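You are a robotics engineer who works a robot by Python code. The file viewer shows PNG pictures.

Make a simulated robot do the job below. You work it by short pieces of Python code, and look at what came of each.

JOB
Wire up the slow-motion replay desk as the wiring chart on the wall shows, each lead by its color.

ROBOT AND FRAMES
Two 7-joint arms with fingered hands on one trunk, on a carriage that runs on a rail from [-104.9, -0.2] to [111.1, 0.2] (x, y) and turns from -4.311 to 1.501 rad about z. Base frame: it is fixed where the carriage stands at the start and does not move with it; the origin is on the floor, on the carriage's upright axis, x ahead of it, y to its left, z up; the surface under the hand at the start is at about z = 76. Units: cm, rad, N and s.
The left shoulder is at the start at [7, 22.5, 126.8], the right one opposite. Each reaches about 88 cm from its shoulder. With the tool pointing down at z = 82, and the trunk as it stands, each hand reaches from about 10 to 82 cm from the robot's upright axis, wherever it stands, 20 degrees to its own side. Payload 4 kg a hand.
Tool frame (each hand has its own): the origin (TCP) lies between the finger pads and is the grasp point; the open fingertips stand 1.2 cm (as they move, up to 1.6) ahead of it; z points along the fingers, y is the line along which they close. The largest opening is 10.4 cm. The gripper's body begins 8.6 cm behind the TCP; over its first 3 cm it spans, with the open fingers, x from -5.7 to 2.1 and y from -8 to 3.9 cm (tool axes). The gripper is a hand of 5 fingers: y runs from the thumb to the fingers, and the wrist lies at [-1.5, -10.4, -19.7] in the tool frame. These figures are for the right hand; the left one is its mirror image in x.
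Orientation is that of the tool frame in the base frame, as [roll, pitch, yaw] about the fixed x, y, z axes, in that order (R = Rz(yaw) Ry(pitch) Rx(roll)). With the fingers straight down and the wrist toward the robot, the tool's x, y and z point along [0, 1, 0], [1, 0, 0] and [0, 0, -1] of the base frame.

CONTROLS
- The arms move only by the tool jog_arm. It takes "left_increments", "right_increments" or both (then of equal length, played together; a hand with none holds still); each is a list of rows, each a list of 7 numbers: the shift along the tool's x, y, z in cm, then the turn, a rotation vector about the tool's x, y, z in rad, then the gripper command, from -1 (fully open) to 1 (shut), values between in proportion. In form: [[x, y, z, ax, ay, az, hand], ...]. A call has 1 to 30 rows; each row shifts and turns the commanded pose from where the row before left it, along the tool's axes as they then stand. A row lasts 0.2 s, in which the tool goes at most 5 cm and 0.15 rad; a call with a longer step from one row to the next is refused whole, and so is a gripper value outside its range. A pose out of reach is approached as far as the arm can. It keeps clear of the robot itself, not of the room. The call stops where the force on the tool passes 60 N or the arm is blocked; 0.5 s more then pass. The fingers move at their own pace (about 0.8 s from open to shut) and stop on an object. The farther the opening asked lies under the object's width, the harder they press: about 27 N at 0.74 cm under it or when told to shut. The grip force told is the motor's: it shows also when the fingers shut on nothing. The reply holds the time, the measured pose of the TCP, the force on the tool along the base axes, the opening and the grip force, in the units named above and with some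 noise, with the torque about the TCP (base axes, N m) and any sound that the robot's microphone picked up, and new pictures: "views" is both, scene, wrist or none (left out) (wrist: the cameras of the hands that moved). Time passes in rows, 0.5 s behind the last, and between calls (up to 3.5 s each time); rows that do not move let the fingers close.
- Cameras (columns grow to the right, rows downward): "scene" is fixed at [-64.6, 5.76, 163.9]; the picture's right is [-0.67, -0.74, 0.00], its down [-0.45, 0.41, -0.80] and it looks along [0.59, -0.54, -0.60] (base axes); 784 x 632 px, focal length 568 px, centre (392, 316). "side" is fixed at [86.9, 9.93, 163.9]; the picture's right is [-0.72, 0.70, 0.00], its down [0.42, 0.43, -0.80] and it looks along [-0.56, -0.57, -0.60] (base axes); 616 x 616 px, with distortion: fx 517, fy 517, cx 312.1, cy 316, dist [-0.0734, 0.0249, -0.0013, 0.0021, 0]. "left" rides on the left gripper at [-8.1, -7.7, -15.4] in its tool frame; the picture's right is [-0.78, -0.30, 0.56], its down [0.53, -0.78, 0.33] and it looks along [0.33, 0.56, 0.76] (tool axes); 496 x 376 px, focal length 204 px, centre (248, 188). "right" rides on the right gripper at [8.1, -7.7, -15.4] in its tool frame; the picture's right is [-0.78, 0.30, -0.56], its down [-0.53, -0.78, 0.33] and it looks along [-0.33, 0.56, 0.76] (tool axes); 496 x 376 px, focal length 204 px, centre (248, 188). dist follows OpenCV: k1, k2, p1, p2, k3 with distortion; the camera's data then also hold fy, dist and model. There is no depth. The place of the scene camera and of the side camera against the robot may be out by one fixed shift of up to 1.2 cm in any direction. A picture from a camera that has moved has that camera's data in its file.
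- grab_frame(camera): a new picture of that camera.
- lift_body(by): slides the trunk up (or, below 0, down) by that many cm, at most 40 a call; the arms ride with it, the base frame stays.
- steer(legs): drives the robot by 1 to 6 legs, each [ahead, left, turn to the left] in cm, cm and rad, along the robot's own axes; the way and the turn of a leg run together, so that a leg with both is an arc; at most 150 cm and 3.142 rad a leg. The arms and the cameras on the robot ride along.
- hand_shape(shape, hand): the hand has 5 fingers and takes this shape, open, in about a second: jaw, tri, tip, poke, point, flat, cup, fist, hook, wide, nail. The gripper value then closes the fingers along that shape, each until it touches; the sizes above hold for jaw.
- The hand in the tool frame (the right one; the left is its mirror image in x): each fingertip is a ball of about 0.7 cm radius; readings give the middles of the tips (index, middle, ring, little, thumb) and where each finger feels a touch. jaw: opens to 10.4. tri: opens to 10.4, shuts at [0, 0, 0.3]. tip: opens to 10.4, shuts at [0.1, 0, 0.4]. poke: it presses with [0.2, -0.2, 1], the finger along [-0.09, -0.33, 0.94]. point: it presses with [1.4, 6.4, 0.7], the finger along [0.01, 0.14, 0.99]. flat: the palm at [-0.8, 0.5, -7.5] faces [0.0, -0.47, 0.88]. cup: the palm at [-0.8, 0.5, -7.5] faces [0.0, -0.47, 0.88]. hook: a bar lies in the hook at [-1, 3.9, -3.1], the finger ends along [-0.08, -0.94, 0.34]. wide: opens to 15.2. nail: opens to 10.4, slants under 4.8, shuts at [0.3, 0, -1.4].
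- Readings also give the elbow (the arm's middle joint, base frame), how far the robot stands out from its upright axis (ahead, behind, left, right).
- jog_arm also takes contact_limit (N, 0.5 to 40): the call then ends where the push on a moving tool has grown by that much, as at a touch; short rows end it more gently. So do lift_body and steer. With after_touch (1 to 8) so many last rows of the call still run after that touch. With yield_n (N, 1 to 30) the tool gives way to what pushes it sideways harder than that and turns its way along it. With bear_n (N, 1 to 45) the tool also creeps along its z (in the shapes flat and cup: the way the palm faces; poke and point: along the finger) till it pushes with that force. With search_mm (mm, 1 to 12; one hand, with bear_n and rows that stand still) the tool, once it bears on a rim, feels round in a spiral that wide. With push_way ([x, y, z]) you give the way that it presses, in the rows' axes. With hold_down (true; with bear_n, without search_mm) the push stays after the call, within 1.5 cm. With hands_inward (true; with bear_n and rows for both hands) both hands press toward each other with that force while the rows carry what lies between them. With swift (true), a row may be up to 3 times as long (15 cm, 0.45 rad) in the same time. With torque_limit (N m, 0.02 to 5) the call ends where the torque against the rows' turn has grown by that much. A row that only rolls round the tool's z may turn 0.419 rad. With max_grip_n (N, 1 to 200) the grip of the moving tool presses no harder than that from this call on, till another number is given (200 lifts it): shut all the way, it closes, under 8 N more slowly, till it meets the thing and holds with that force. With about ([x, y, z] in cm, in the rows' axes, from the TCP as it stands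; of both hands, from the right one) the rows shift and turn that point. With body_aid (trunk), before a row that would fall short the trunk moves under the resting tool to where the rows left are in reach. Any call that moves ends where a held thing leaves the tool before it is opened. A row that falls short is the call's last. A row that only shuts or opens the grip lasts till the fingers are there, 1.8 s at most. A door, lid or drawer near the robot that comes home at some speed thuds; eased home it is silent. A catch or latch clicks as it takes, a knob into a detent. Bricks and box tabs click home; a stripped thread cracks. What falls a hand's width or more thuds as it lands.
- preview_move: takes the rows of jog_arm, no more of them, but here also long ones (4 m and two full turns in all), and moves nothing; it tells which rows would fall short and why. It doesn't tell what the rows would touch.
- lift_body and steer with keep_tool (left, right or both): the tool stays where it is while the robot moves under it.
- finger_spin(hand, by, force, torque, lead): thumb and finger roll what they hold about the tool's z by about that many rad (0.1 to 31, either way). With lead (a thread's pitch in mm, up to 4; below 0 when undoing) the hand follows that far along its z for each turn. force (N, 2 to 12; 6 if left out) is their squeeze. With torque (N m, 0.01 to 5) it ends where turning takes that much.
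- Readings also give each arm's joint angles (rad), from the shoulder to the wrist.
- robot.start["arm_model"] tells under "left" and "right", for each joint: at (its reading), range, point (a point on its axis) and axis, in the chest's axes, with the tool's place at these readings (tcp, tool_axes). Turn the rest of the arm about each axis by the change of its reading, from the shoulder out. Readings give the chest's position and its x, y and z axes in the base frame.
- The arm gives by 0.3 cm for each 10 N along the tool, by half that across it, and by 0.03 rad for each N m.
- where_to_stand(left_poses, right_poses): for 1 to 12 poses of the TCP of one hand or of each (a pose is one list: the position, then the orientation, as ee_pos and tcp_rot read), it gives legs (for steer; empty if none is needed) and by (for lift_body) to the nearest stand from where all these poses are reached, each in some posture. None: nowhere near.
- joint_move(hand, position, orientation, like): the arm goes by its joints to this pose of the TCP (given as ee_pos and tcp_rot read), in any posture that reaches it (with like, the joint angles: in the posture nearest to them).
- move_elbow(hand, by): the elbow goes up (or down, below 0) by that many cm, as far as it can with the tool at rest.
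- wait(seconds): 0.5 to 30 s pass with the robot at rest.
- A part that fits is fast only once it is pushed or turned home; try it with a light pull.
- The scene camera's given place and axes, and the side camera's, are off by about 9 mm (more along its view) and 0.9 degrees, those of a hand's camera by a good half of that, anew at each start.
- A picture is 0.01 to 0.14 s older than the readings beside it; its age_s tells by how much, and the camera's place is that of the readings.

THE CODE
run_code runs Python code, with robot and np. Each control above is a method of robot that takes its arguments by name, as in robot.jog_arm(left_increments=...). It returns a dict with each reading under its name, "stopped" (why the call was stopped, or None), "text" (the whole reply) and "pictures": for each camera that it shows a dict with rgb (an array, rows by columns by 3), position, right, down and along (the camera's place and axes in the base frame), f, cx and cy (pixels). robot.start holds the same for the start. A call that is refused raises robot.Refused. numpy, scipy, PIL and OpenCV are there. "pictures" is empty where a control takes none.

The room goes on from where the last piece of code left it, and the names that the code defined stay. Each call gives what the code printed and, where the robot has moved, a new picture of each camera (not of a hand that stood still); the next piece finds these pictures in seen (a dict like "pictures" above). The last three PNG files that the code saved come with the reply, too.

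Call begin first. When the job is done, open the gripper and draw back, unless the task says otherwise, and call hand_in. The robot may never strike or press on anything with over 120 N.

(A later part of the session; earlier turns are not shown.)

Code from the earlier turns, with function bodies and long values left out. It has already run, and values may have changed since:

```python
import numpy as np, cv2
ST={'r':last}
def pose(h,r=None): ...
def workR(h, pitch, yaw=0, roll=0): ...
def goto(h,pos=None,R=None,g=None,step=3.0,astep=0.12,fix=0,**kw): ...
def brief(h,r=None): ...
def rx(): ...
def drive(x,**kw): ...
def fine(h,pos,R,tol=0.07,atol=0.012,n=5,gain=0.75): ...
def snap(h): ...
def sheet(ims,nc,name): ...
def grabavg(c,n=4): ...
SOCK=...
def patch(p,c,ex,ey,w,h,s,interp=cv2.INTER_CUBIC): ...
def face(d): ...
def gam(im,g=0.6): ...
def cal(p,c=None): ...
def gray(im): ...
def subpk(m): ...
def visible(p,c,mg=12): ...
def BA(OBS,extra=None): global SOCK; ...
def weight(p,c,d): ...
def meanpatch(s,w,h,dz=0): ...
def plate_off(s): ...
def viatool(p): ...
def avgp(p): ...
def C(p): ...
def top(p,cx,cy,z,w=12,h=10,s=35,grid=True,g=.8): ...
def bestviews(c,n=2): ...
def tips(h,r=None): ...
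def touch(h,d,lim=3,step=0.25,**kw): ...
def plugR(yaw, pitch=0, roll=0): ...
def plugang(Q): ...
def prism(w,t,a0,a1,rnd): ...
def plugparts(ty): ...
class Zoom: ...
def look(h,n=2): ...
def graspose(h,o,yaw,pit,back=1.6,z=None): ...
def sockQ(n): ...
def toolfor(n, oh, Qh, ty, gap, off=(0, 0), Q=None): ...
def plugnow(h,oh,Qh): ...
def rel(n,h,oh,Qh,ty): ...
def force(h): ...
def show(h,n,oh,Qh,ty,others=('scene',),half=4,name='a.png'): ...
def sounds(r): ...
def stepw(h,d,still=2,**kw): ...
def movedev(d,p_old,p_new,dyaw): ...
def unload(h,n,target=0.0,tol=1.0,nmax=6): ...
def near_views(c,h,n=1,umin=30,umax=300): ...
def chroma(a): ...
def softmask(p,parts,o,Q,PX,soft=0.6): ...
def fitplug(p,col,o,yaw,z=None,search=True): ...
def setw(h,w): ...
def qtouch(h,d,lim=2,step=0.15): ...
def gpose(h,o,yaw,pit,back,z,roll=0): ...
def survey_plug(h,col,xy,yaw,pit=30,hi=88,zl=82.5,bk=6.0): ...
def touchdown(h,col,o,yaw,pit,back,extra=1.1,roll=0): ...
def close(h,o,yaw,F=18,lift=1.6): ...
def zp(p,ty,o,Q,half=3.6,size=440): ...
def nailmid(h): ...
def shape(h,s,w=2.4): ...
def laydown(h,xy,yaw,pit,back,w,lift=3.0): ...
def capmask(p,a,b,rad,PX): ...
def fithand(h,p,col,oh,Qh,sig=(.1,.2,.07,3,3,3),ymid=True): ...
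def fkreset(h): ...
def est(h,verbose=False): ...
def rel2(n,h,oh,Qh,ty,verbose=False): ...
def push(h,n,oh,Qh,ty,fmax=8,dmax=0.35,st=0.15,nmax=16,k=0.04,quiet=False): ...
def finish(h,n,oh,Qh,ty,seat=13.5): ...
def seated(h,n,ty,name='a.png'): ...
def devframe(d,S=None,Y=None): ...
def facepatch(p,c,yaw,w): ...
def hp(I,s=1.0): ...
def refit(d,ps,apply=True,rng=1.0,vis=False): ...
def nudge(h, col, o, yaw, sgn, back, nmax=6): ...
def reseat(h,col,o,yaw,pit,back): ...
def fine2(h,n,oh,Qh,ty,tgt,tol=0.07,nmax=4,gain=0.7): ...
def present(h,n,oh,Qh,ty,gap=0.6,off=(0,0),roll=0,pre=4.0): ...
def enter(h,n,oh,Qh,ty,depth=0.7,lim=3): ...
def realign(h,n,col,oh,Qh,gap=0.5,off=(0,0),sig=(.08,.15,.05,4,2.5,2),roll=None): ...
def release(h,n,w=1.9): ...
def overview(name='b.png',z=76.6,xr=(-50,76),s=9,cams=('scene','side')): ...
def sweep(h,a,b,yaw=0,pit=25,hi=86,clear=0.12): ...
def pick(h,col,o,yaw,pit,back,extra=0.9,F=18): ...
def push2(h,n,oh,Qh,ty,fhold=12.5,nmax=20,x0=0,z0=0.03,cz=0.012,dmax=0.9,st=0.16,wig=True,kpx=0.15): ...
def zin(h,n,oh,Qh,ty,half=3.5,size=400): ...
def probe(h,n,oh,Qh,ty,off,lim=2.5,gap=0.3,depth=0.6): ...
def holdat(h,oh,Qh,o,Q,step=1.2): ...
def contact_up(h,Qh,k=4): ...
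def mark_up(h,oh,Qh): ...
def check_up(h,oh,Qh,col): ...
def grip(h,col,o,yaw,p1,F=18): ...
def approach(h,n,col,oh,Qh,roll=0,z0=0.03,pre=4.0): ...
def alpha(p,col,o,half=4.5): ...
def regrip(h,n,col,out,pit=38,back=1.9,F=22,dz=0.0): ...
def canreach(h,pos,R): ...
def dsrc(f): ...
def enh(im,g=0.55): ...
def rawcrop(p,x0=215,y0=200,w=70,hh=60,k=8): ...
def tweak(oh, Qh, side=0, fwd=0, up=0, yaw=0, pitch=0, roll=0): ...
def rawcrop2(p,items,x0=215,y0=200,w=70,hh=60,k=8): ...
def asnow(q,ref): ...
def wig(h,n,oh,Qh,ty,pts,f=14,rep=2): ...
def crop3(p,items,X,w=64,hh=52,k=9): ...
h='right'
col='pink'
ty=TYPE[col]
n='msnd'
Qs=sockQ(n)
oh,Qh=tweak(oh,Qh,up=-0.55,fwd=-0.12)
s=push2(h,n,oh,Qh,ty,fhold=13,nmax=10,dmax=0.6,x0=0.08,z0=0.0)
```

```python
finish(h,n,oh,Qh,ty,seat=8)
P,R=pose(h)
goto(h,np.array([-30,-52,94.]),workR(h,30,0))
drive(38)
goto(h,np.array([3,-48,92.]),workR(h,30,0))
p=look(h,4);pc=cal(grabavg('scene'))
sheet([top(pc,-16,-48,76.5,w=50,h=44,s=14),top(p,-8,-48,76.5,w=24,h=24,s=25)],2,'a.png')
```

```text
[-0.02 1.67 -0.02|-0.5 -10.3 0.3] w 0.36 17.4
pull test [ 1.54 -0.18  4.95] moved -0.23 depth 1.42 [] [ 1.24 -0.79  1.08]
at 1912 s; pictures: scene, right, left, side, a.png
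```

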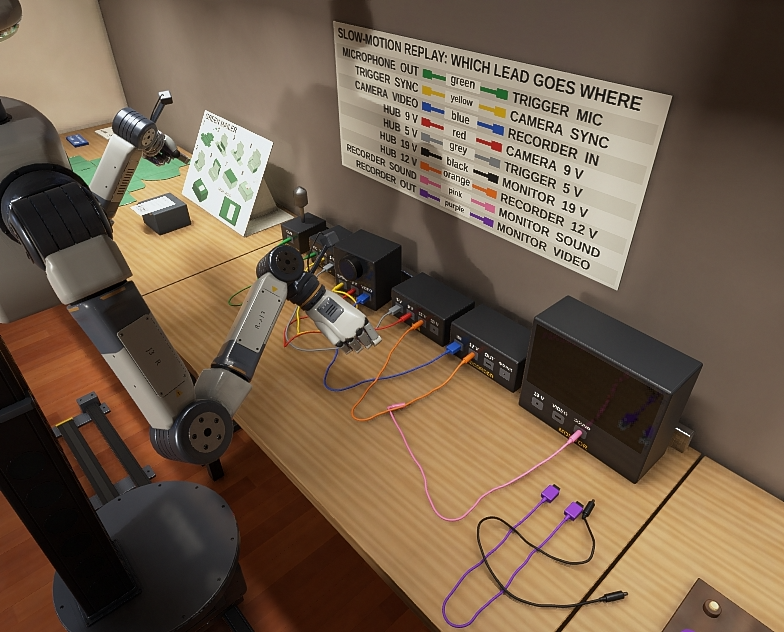

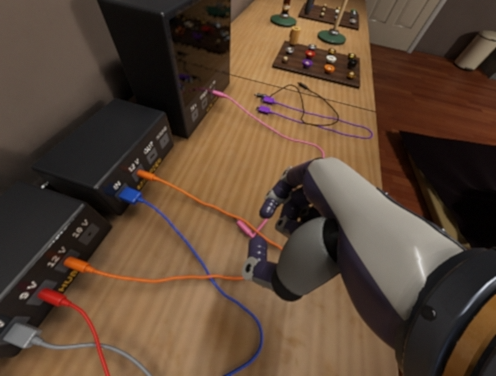

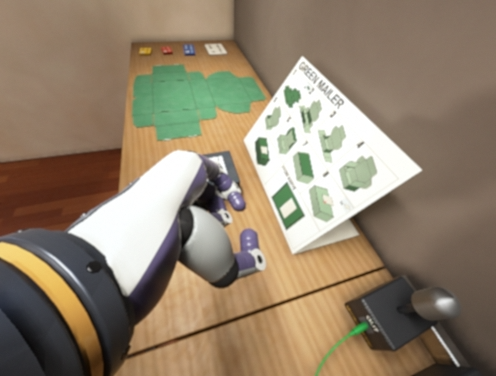

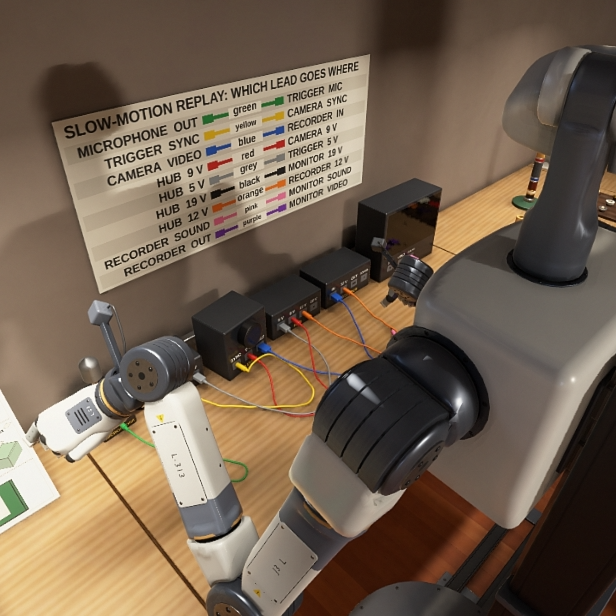

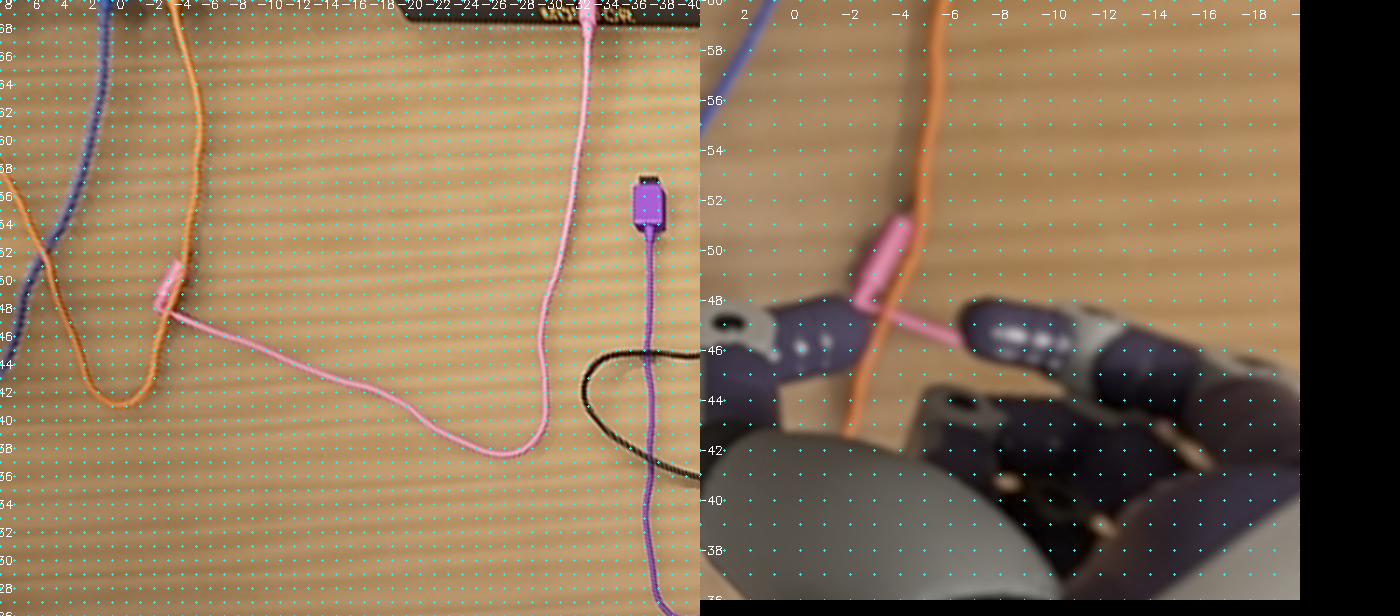

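```python
drive(20)
sweep(h,(-11,-48),(-19,-32),yaw=0)
goto(h,np.array([-12,-40,92.]),workR(h,30,30))
drive(34)
p=look(h,4);pc=cal(grabavg('scene'))
sheet([top(pc,-16,-48,76.5,w=44,h=40,s=15)],1,'a.png')
```

```text
sweep z [76.74 76.92] None
at 1934 s; pictures: scene, right, left, side, a.png
```

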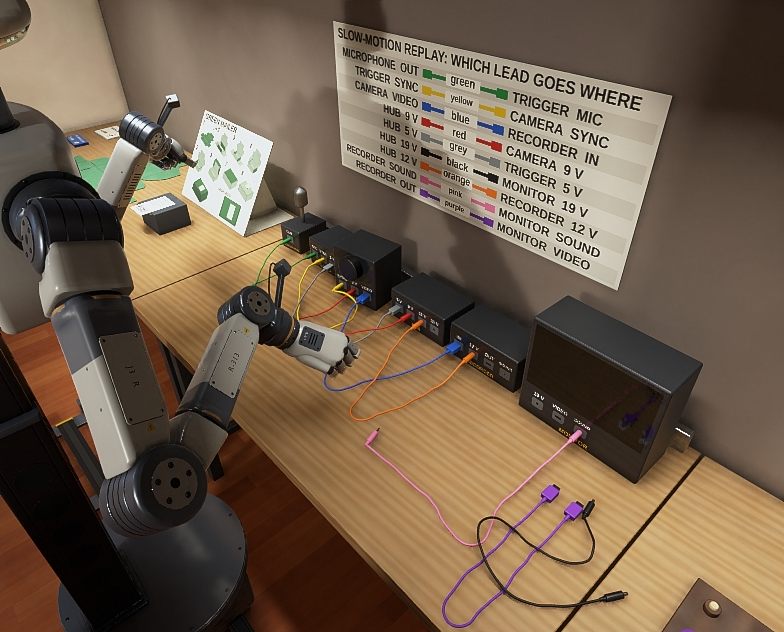

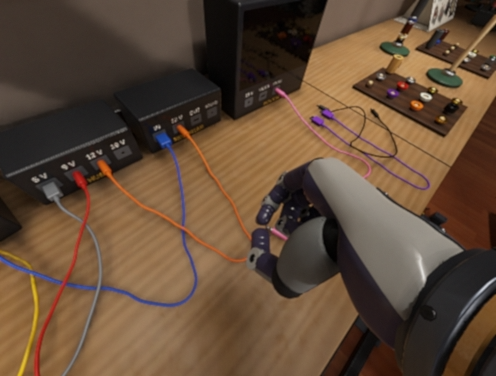

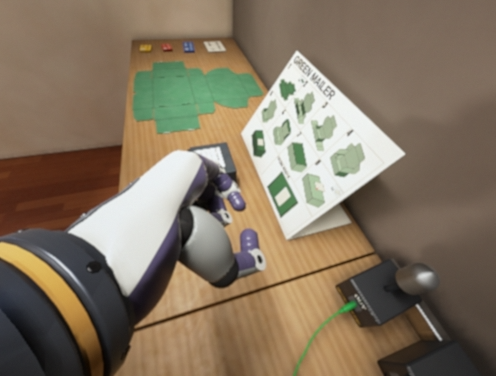

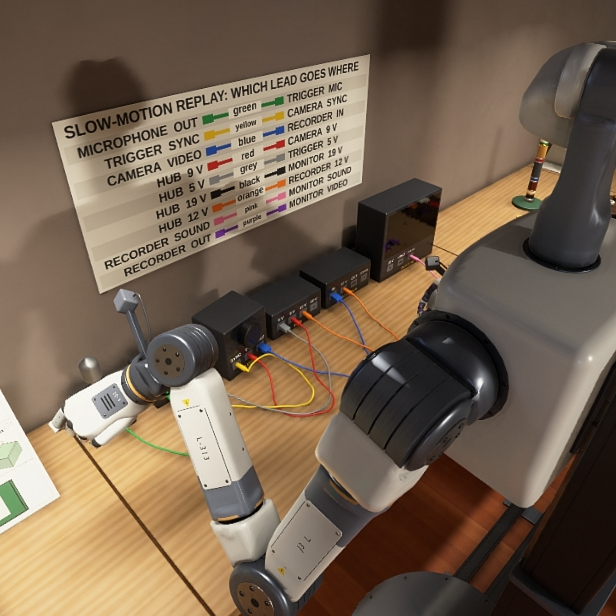

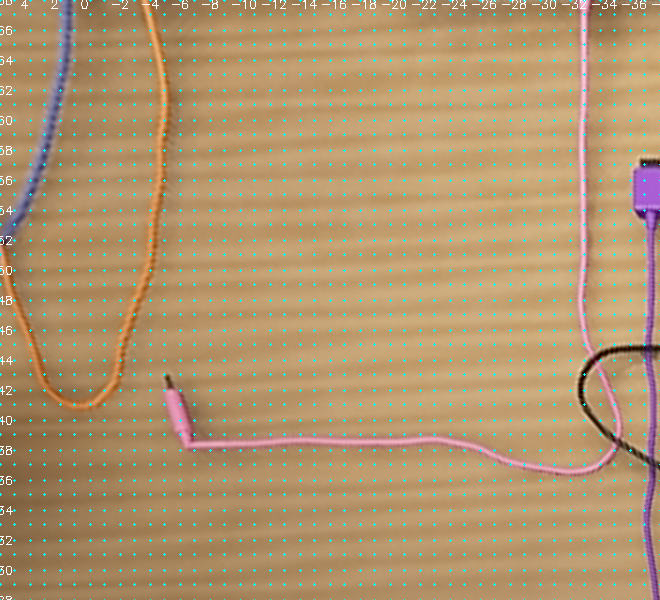

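```python
n='rsnd'
setw(h,1.9)
drive(22)
p,o,yaw,s=survey_plug(h,col,(-5.7,-41.9),18,pit=29,zl=82.5,bk=5.5)
sheet([zp(p,ty,o,plugR(yaw),size=400)],1,'a.png')
if s>0.75:
    res=pick(h,col,o,yaw,29,1.75)
    print(res);brief(h)
```

```text
fit [ -5.6  -41.6   76.45] 18.2 0.99
touch True [[-0.2, 2.04, -0.79], None, None, None, None] tips rel [[-1.71, -1.59, 0.33], [1.56, -1.65, 0.35]] z [76.78 76.8 ] q [-0.246, 0.496, -0.501, 1.932, -0.496, -1.272, 2.164]
shut w 0.88 4.8 [[0.11, 0.76, -1.07], None, None, None, [0.21, -0.82, -1.46]]
held w 0.4 8.4 [[0.32, 0.37, -1.11], None, None, None, [0.29, -0.65, -1.18]] [0.38, 0.79, -1.32] [0.26, -1.18, -1.47]
inhand d(side,fwd,up,yaw,pitch,roll) [-0.07 -0.07  0.01  0.5  -0.18 -0.33] tip shift [-0.04 -0.07  0.  ]
up0 1.02 1.16
(array([ 1.65, -0.21, -0.41]), array([[-0.01,  0.88,  0.48],
       [-1.  , -0.01, -0.01],
       [ 0.  ,  0.48, -0.88]]))
ee_pos: [-6.15, -40.65, 76.77] | tcp_rot: [-3.138, -0.502, -1.258] | wrist_force: [-1.0, -0.2, -0.2] | mean force: [0.47, -0.02, -0.06] | moment: [0.0, 0.0, 0.01] | gripper_width: 0.4 | grip_force: 7.9 | touch: [[0.25, 0.39, -1.11], -, -, -, [0.25, -0.72, -1.21]] | joint angles: [-0.251, 0.503, -0.485, 1.976, -0.48, -1.3, 2.136]
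at 1955 s; pictures: scene, right, left, side, a.png, c.png
```

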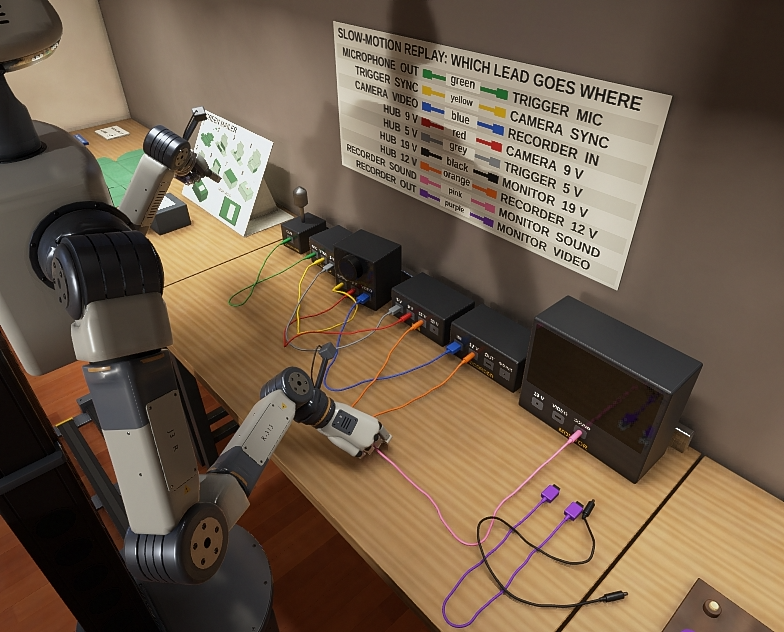

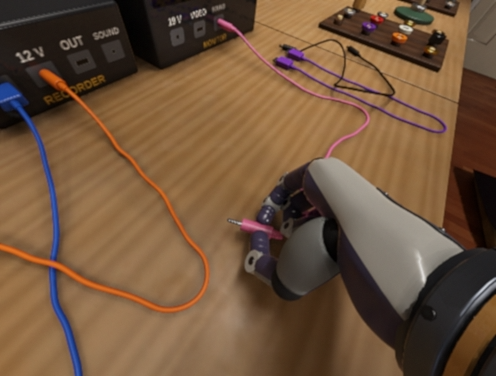

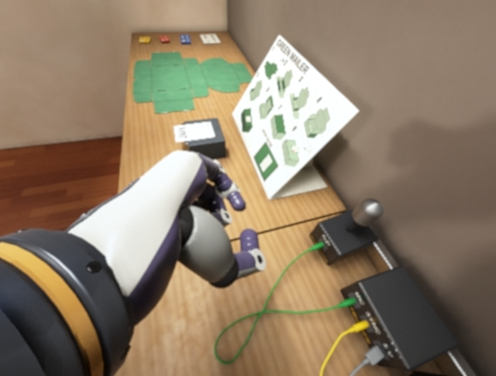

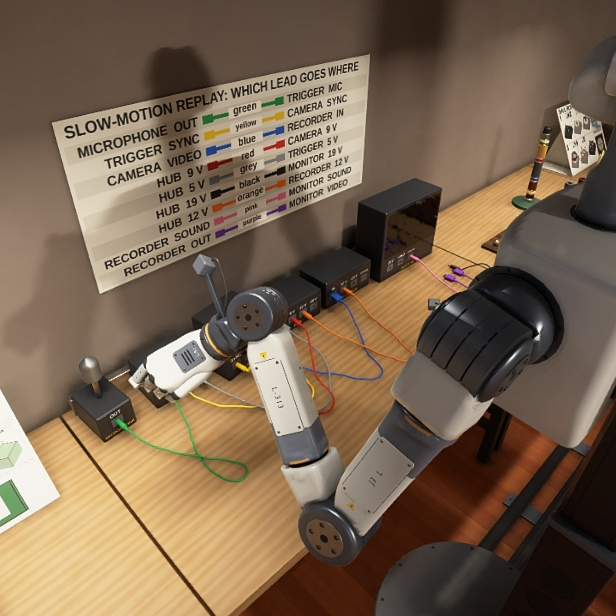

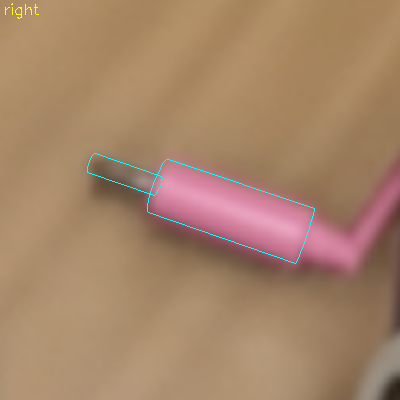

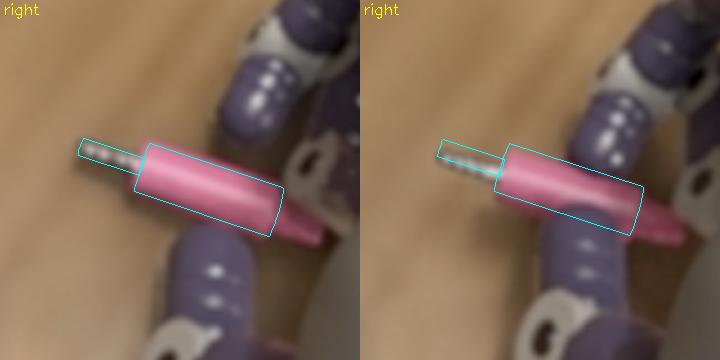

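```python
oh,Qh=res
P,R=pose(h)
goto(h,np.array([-7.5,-45,81.5]),workR(h,29,10),step=0.8,astep=0.06)
goto(h,np.array([-14.2,-59,82.]),workR(h,29,0),step=1.0,astep=0.06)
r=drive(18,keep_tool='right',contact_limit=4);print(r['stopped'],rx())
p=look(h,4)
oh,Qh=fithand(h,p,col,oh,Qh,sig=(0.15,0.3,0.07,5,3,3))
oo,Q=plugnow(h,oh,Qh)
refit('rec',[p],False)
sheet([zp(p,ty,oo,Q,size=400),Zoom(p,SOCK[n],5,400).sock('rsnd').sock('rout').im],2,'b.png')
oh,Qh,e=approach(h,n,col,oh,Qh,roll=-8,z0=0.03)
print(e);brief(h)
```

```text
None 17.87
inhand d(side,fwd,up,yaw,pitch,roll) [-0.02  0.19 -0.02  1.32 -0.42  0.02] tip shift [ 0.05  0.19 -0.05]
refit rec dx,dy [-0.02 -0.07] dyaw 0.05 ncc [0.93]
presented [ 0.02 -0.72  0.03] [ 0.32  0.1  -8.07] q [0.565, 0.129, -0.461, 0.955, -0.583, -1.307, 2.201] [[0.5, 0.37, -1.01], None, None, None, [0.46, -0.66, -1.09]]
height in pinch: touch -0.04 model -0.02
inhand d(side,fwd,up,yaw,pitch,roll) [-0.    0.03 -0.01 -1.26 -0.25  0.07] tip shift [-0.07  0.03 -0.02]
realigned [-0.01 -0.56  0.1 ] [ 0.1   0.23 -7.54]
inhand d(side,fwd,up,yaw,pitch,roll) [ 0.03  0.02 -0.01  0.2  -0.23  0.07] tip shift [ 0.04  0.02 -0.02]
enter [-0.02 -0.55  0.11] -> [0.   0.03 0.05] F [-0.21 -0.37 -0.51] True []
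[0.   0.03 0.05]
ee_pos: [-14.54, -67.69, 78.7] | tcp_rot: [2.996, -0.518, -1.51] | wrist_force: [-0.4, 0.5, -0.4] | mean force: [0.04, 0.04, 0.13] | moment: [0.0, 0.0, 0.0] | gripper_width: 0.46 | grip_force: 7.2 | touch: [[0.45, 0.31, -1.13], -, -, -, [0.47, -0.74, -1.28]] | joint angles: [0.583, 0.127, -0.459, 0.925, -0.578, -1.272, 2.197]
at 1974 s; pictures: scene, right, left, side, b.png, a.png
```

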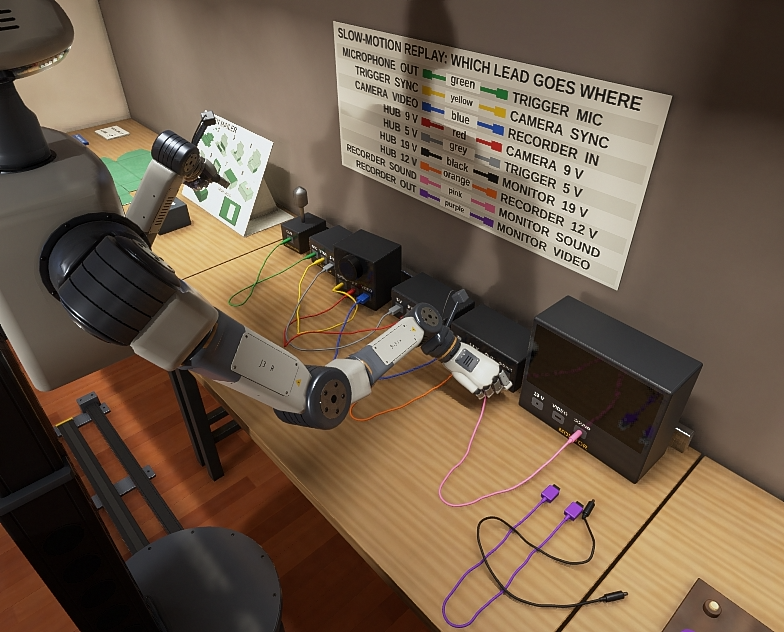

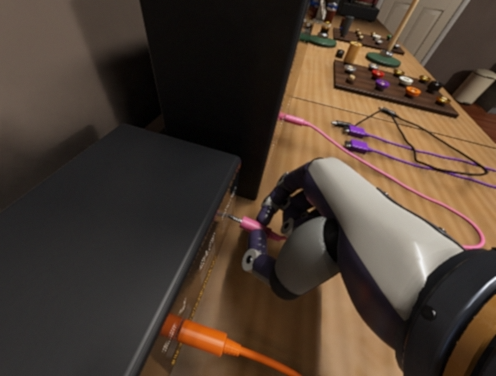

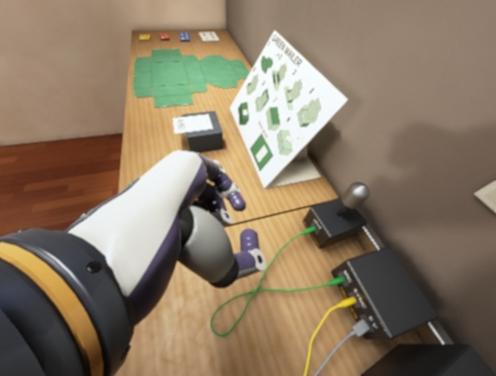

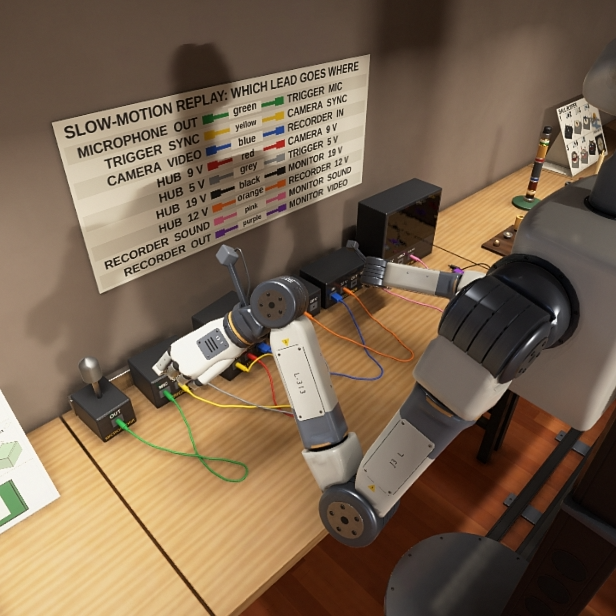

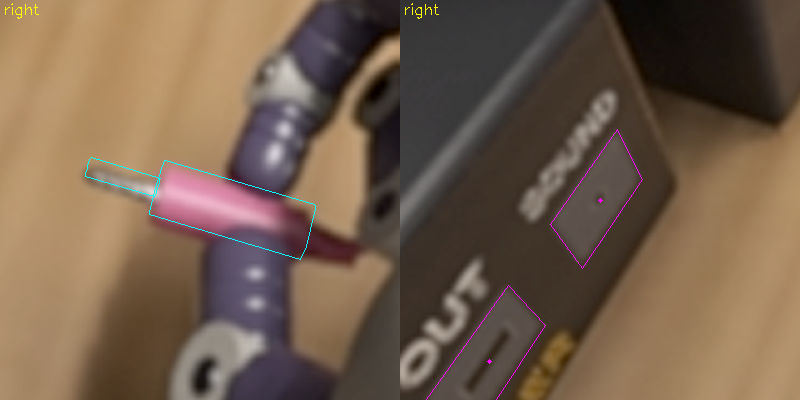

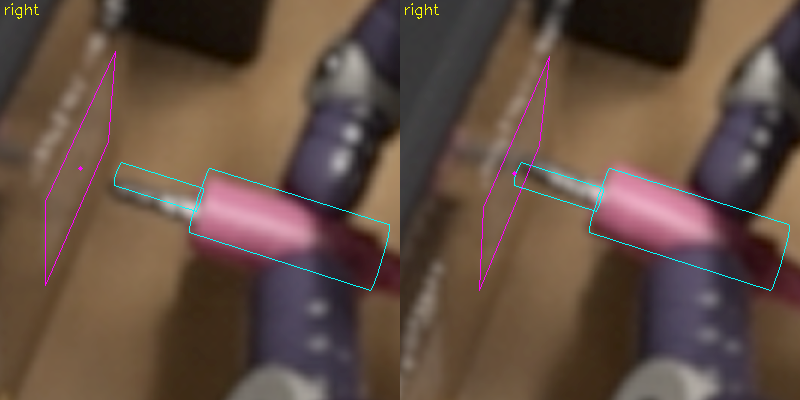

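```python
p=look(h,6);oo,Q=plugnow(h,oh,Qh)
a=enh(Zoom(p,oo+Q[:,1]*0.8,3.2,550).im)
stepw(h,(0,0.7,0))
p=look(h,6);oo,Q=plugnow(h,oh,Qh)
b=enh(Zoom(p,oo+Q[:,1]*0.8,3.2,550).plug(ty,oo,Q).sock(n).im)
sheet([a,b],2,'a.png')
fithand(h,p,col,oh,Qh,sig=(0.1,0.2,0.1,8,1,3))
fithand(h,p,col,oh,Qh,sig=(0.1,0.2,0.1,1,15,3))
fithand(h,p,col,oh,Qh,sig=(0.1,0.2,0.1,8,15,3));brief(h)
```

```text
inhand d(side,fwd,up,yaw,pitch,roll) [ 0.   -0.05 -0.02 -6.   -0.1   0.15] tip shift [-0.31 -0.07 -0.03]
inhand d(side,fwd,up,yaw,pitch,roll) [-0.04 -0.01  0.01 -0.41  4.54  0.34] tip shift [-0.06 -0.02  0.24]
inhand d(side,fwd,up,yaw,pitch,roll) [-0.03 -0.04 -0.   -4.65 -3.09  0.09] tip shift [-0.27 -0.06 -0.16]
ee_pos: [-14.49, -67.12, 78.66] | tcp_rot: [2.995, -0.519, -1.508] | wrist_force: [-0.2, -0.1, 0.1] | mean force: [0.03, 0.08, -0.23] | moment: [-0.03, -0.03, 0.0] | gripper_width: 0.39 | grip_force: 8.2 | touch: [[0.29, 0.34, -1.19], -, -, -, [0.31, -0.57, -1.24]] | joint angles: [0.557, 0.134, -0.457, 0.969, -0.578, -1.29, 2.19]
at 1976 s; pictures: scene, right, side, a.png
```

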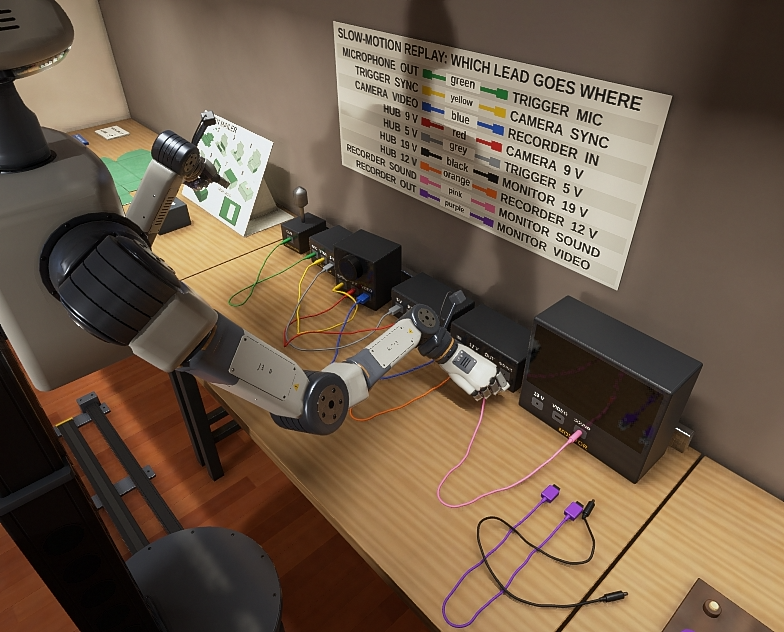

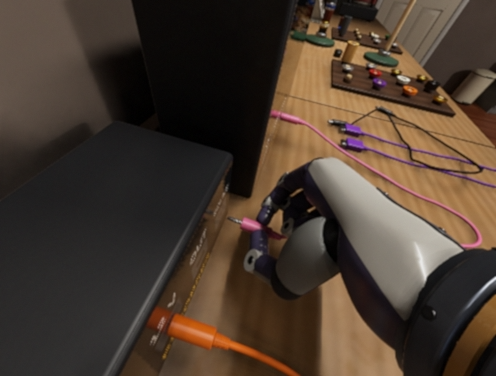

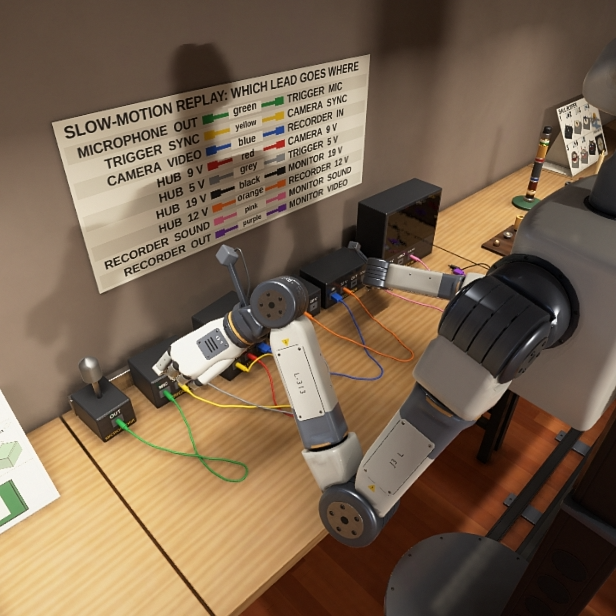

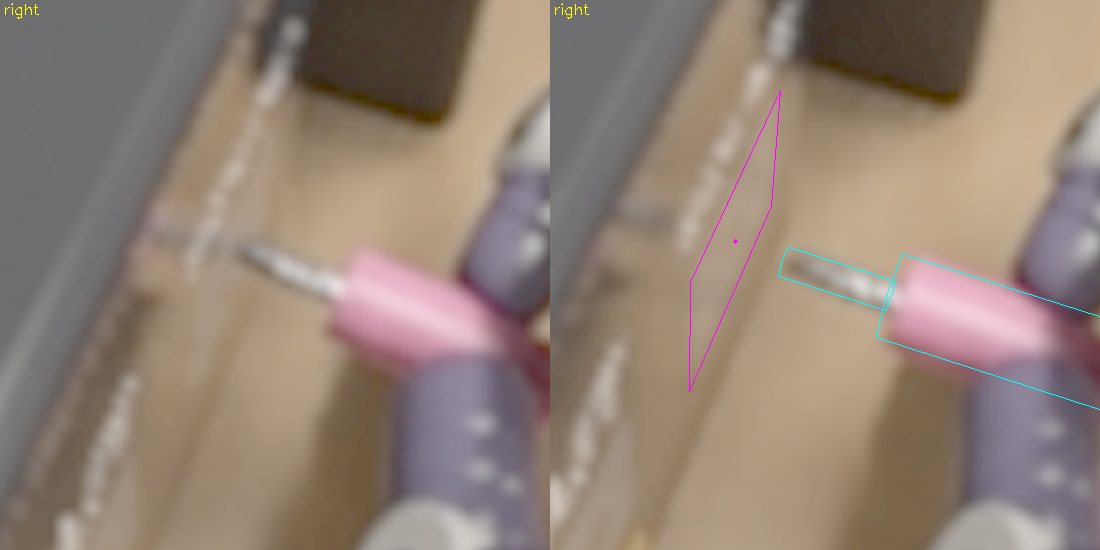

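```python
ims=[]
for off in [(0.0,0.0),(0.0,-0.17),(0.15,0.0),(0,0.17),(-0.15,0)]:
    e,F=probe(h,n,oh,Qh,ty,off,lim=2.2,gap=0.4)
    ims.append(zin(h,n,oh,Qh,ty,2.5,360))
    if e[1]+0.05*F[1]>0.2: break
sheet(ims,3,'a.png')
```

```text
probe (0.0, 0.0) from [-0.05 -0.43  0.05] to [-0.19  0.14 -0.04] F [-0.24 -0.37  0.47] True []
probe (0.0, -0.17) from [-0.   -0.34 -0.15] to [-0.01  0.07 -0.17] F [ 0.26 -0.67 -0.35] True []
probe (0.15, 0.0) from [ 0.1  -0.32  0.04] to [0.18 0.39 0.17] F [-1.81 -0.34 -0.1 ] True []
at 1989 s; pictures: scene, right, side, a.png
```

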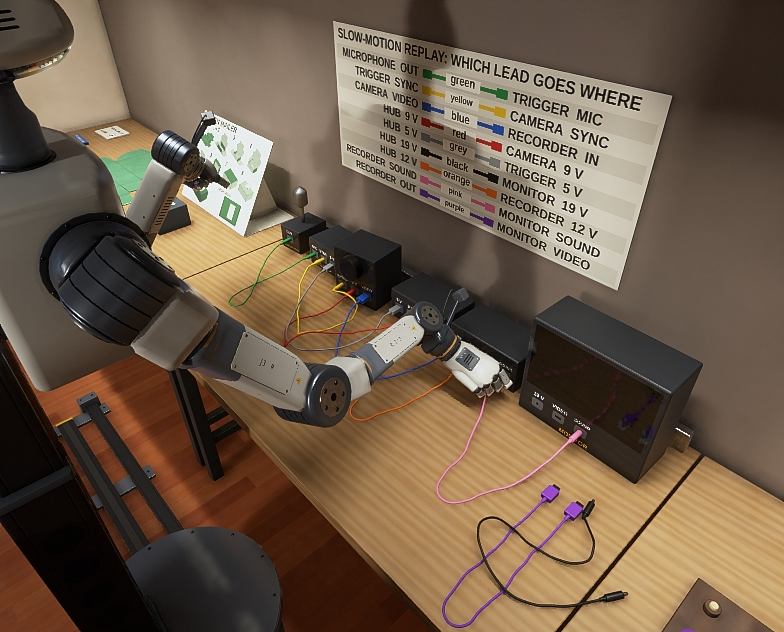

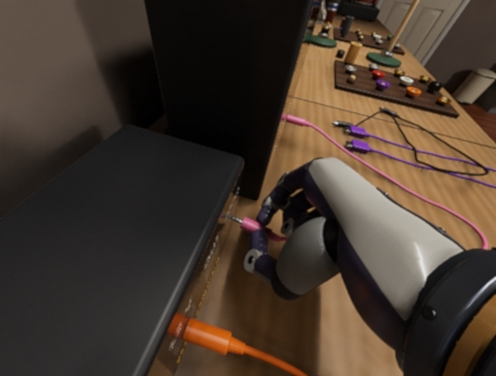

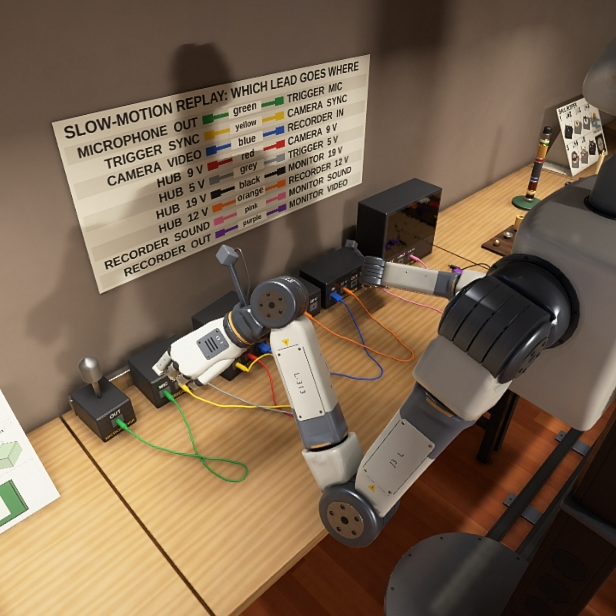

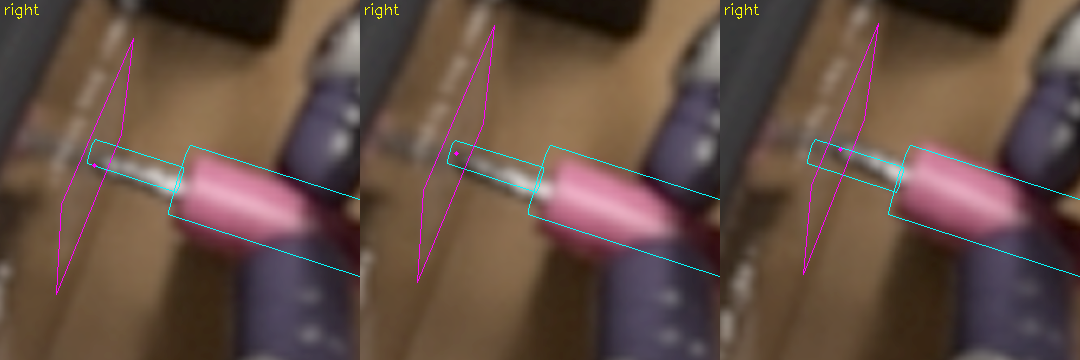

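```python
s=push2(h,n,oh,Qh,ty,fhold=7,nmax=8,wig=False,z0=0.17,x0=-0.05,kpx=0.5,cz=0.005)
print(s);brief(h)
sheet([zin(h,n,oh,Qh,ty,3,450)],1,'a.png')
```

```text
[0.07 0.51 0.20|-0.5 -1.9 -0.3] [0.05 0.61 0.15|-0.5 -2.3 0.4] [-0.07 0.75 0.13|0.7 -3.5 -0.2] [-0.09 0.77 0.13|1.7 -4.9 -0.3] [-0.06 0.74 -0.05|1.2 -7.5 -1.1] w 0.36 18.1
[]
ee_pos: [-14.56, -68.48, 78.56] | tcp_rot: [2.994, -0.518, -1.51] | wrist_force: [1.2, 8.7, -0.7] | mean force: [1.18, 7.51, -1.06] | moment: [-0.11, 0.04, 0.03] | gripper_width: 0.36 | grip_force: 18.1 | touch: [[0.16, 0.27, -0.89], -, -, -, [0.14, -0.76, -0.93]] | joint angles: [0.609, 0.112, -0.447, 0.871, -0.588, -1.25, 2.199]
at 1995 s; pictures: scene, right, side, a.png
```

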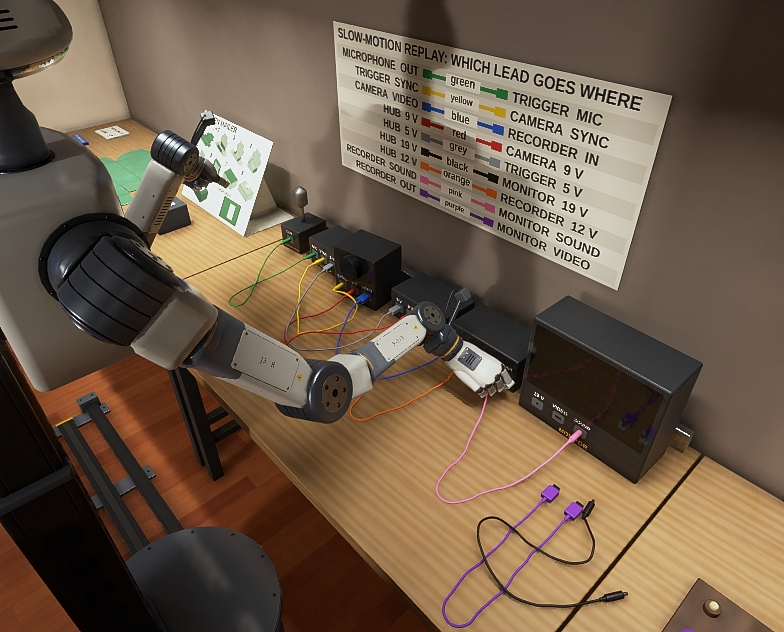

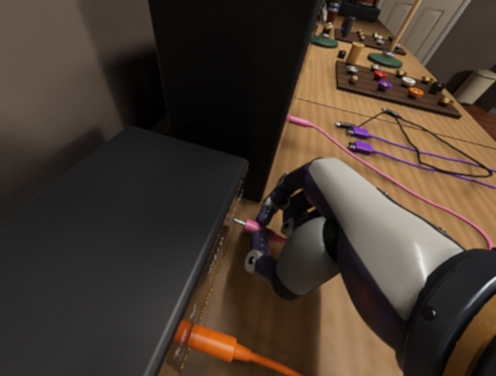

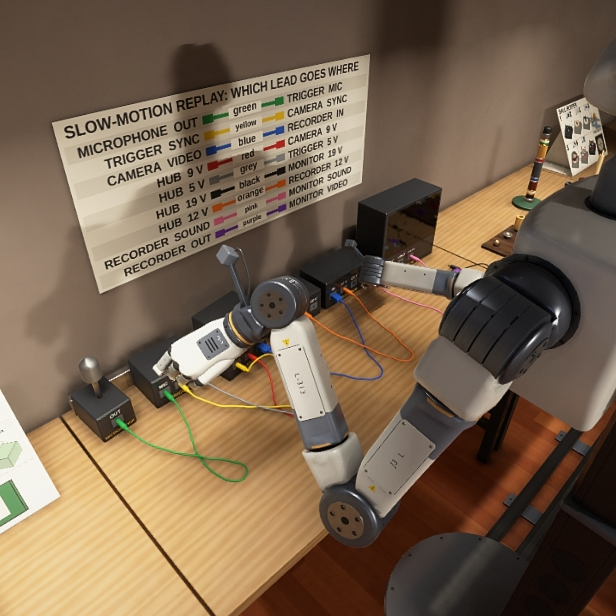

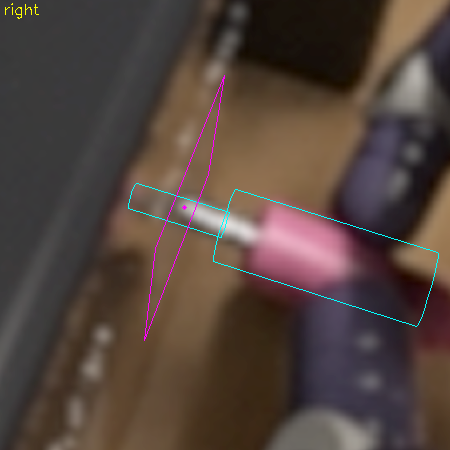

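```python
Qs=sockQ(n)
for d in [(0.03,-0.15,0.17),(0.03,0,0.2),(0,0,0.18)]:
    stepw(h,Qs@np.array(d),3)
    print(rel2(n,h,oh,Qh,ty),Qs.T@force(h),ST['r'][h+'_touch'],ST['r'][h+'_gripper_width'])
a=zin(h,n,oh,Qh,ty,3,450)
oh,Qh=tweak(oh,Qh,up=-0.45,fwd=-0.3)
s=push2(h,n,oh,Qh,ty,fhold=8,nmax=8,wig=False,z0=0.03,x0=0.0,kpx=0.3)
print(s);brief(h)
sheet([a,zin(h,n,oh,Qh,ty,3,450)],2,'a.png')
```

```text
[-0.03  0.73  0.17] [ 0.98 -5.29 -0.96] [[0.13, 0.42, -0.93], None, None, None, [0.17, -0.63, -0.94]] 0.35
[-0.02  0.8   0.39] [ 0.2  -3.43 -0.9 ] [[0.16, 0.39, -1.0], None, None, None, [0.15, -0.68, -0.95]] 0.33
[0.09 0.96 0.56] [ 0.53 -2.83 -0.92] [[0.18, 0.34, -1.0], None, None, None, [0.18, -0.68, -1.03]] 0.33
[0.01 0.69 0.11|0.6 -2.7 -0.9] [-0.05 0.82 0.11|0.5 -4.4 -0.9] [-0.13 0.95 0.12|0.3 -7.3 -0.8] w 0.34 18.5
[]
ee_pos: [-14.72, -68.96, 79.17] | tcp_rot: [2.995, -0.519, -1.509] | wrist_force: [0.7, 7.5, -1.5] | mean force: [0.24, 7.27, -0.81] | moment: [-0.07, 0.01, 0.02] | gripper_width: 0.34 | grip_force: 18.5 | touch: [[0.1, 0.31, -1.01], -, -, -, [0.22, -0.66, -0.98]] | joint angles: [0.625, 0.106, -0.443, 0.86, -0.59, -1.251, 2.194]
at 2002 s; pictures: scene, right, side, a.png
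```

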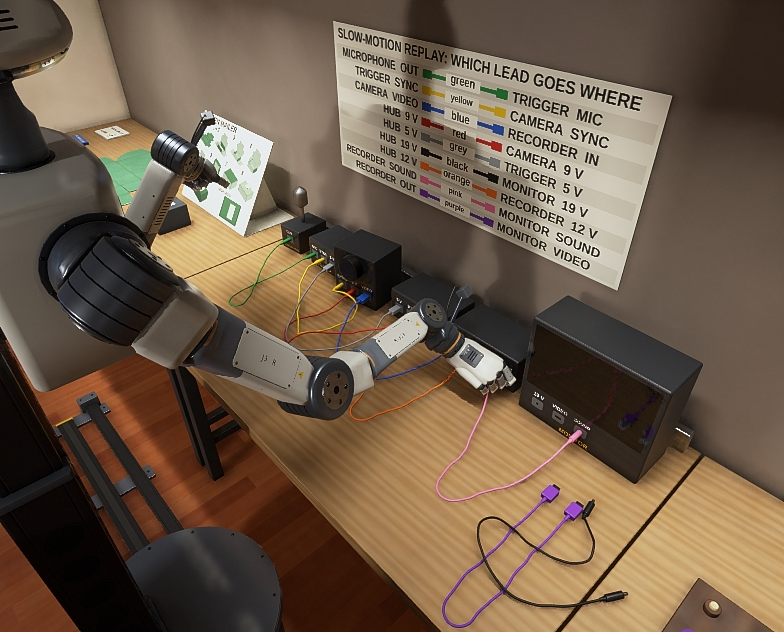

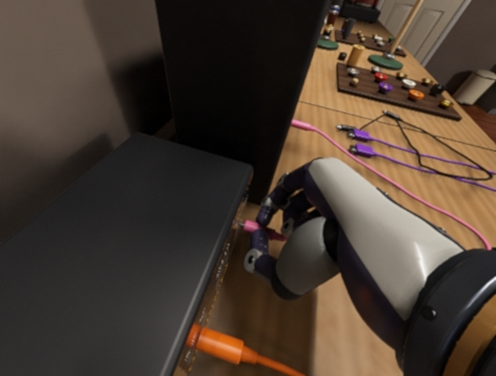

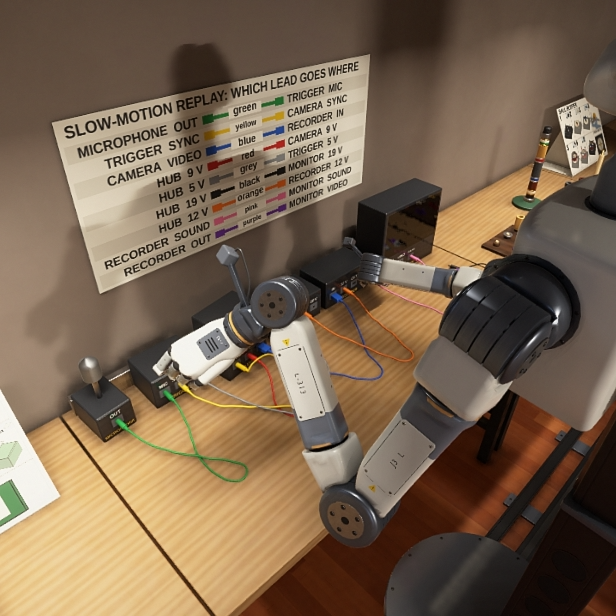

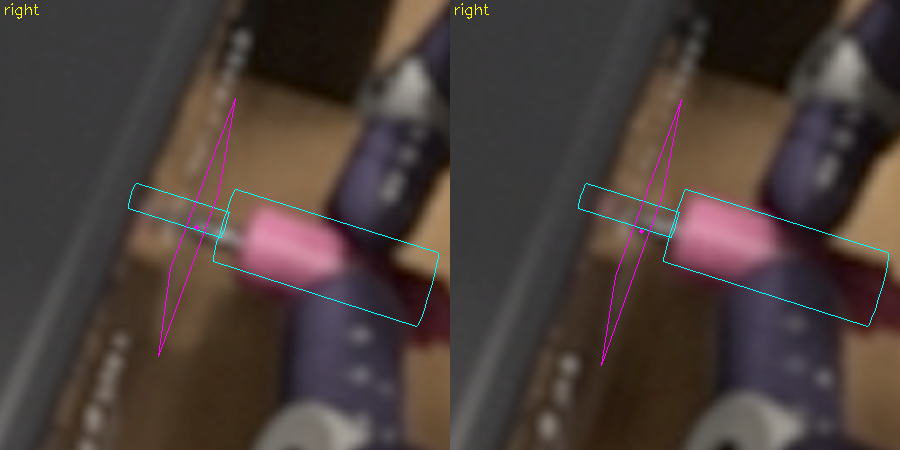

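```python
s=push2(h,n,oh,Qh,ty,fhold=13,nmax=10,dmax=0.6,x0=-0.03,z0=0.0)
print(s);brief(h)
sheet([zin(h,n,oh,Qh,ty,3,450)],1,'a.png')
```

```text
[-0.12 0.99 0.11|0.4 -8.6 -0.4] [-0.16 1.15 0.17|0.5 -9.9 -0.4] [-0.14 1.17 0.12|-0.7 -10.5 0.3] [-0.17 1.39 0.11|-0.8 -9.5 0.4] [-0.17 1.41 0.03|-0.5 -8.9 1.3] [-0.11 1.60 0.16|-0.9 -9.3 -0.5]['heard: snap'] w 0.31 17.9
['heard: snap']
ee_pos: [-14.66, -69.61, 79.17] | tcp_rot: [2.992, -0.518, -1.513] | wrist_force: [-1.7, 9.9, -0.7] | mean force: [-0.91, 9.34, -0.48] | moment: [-0.08, -0.03, -0.01] | gripper_width: 0.31 | grip_force: 17.9 | touch: [[0.13, 0.36, -1.03], -, -, -, [0.09, -0.6, -1.1]] | joint angles: [0.654, 0.094, -0.445, 0.81, -0.595, -1.236, 2.204] | heard: snap
at 2008 s; pictures: scene, right, side, a.png
```

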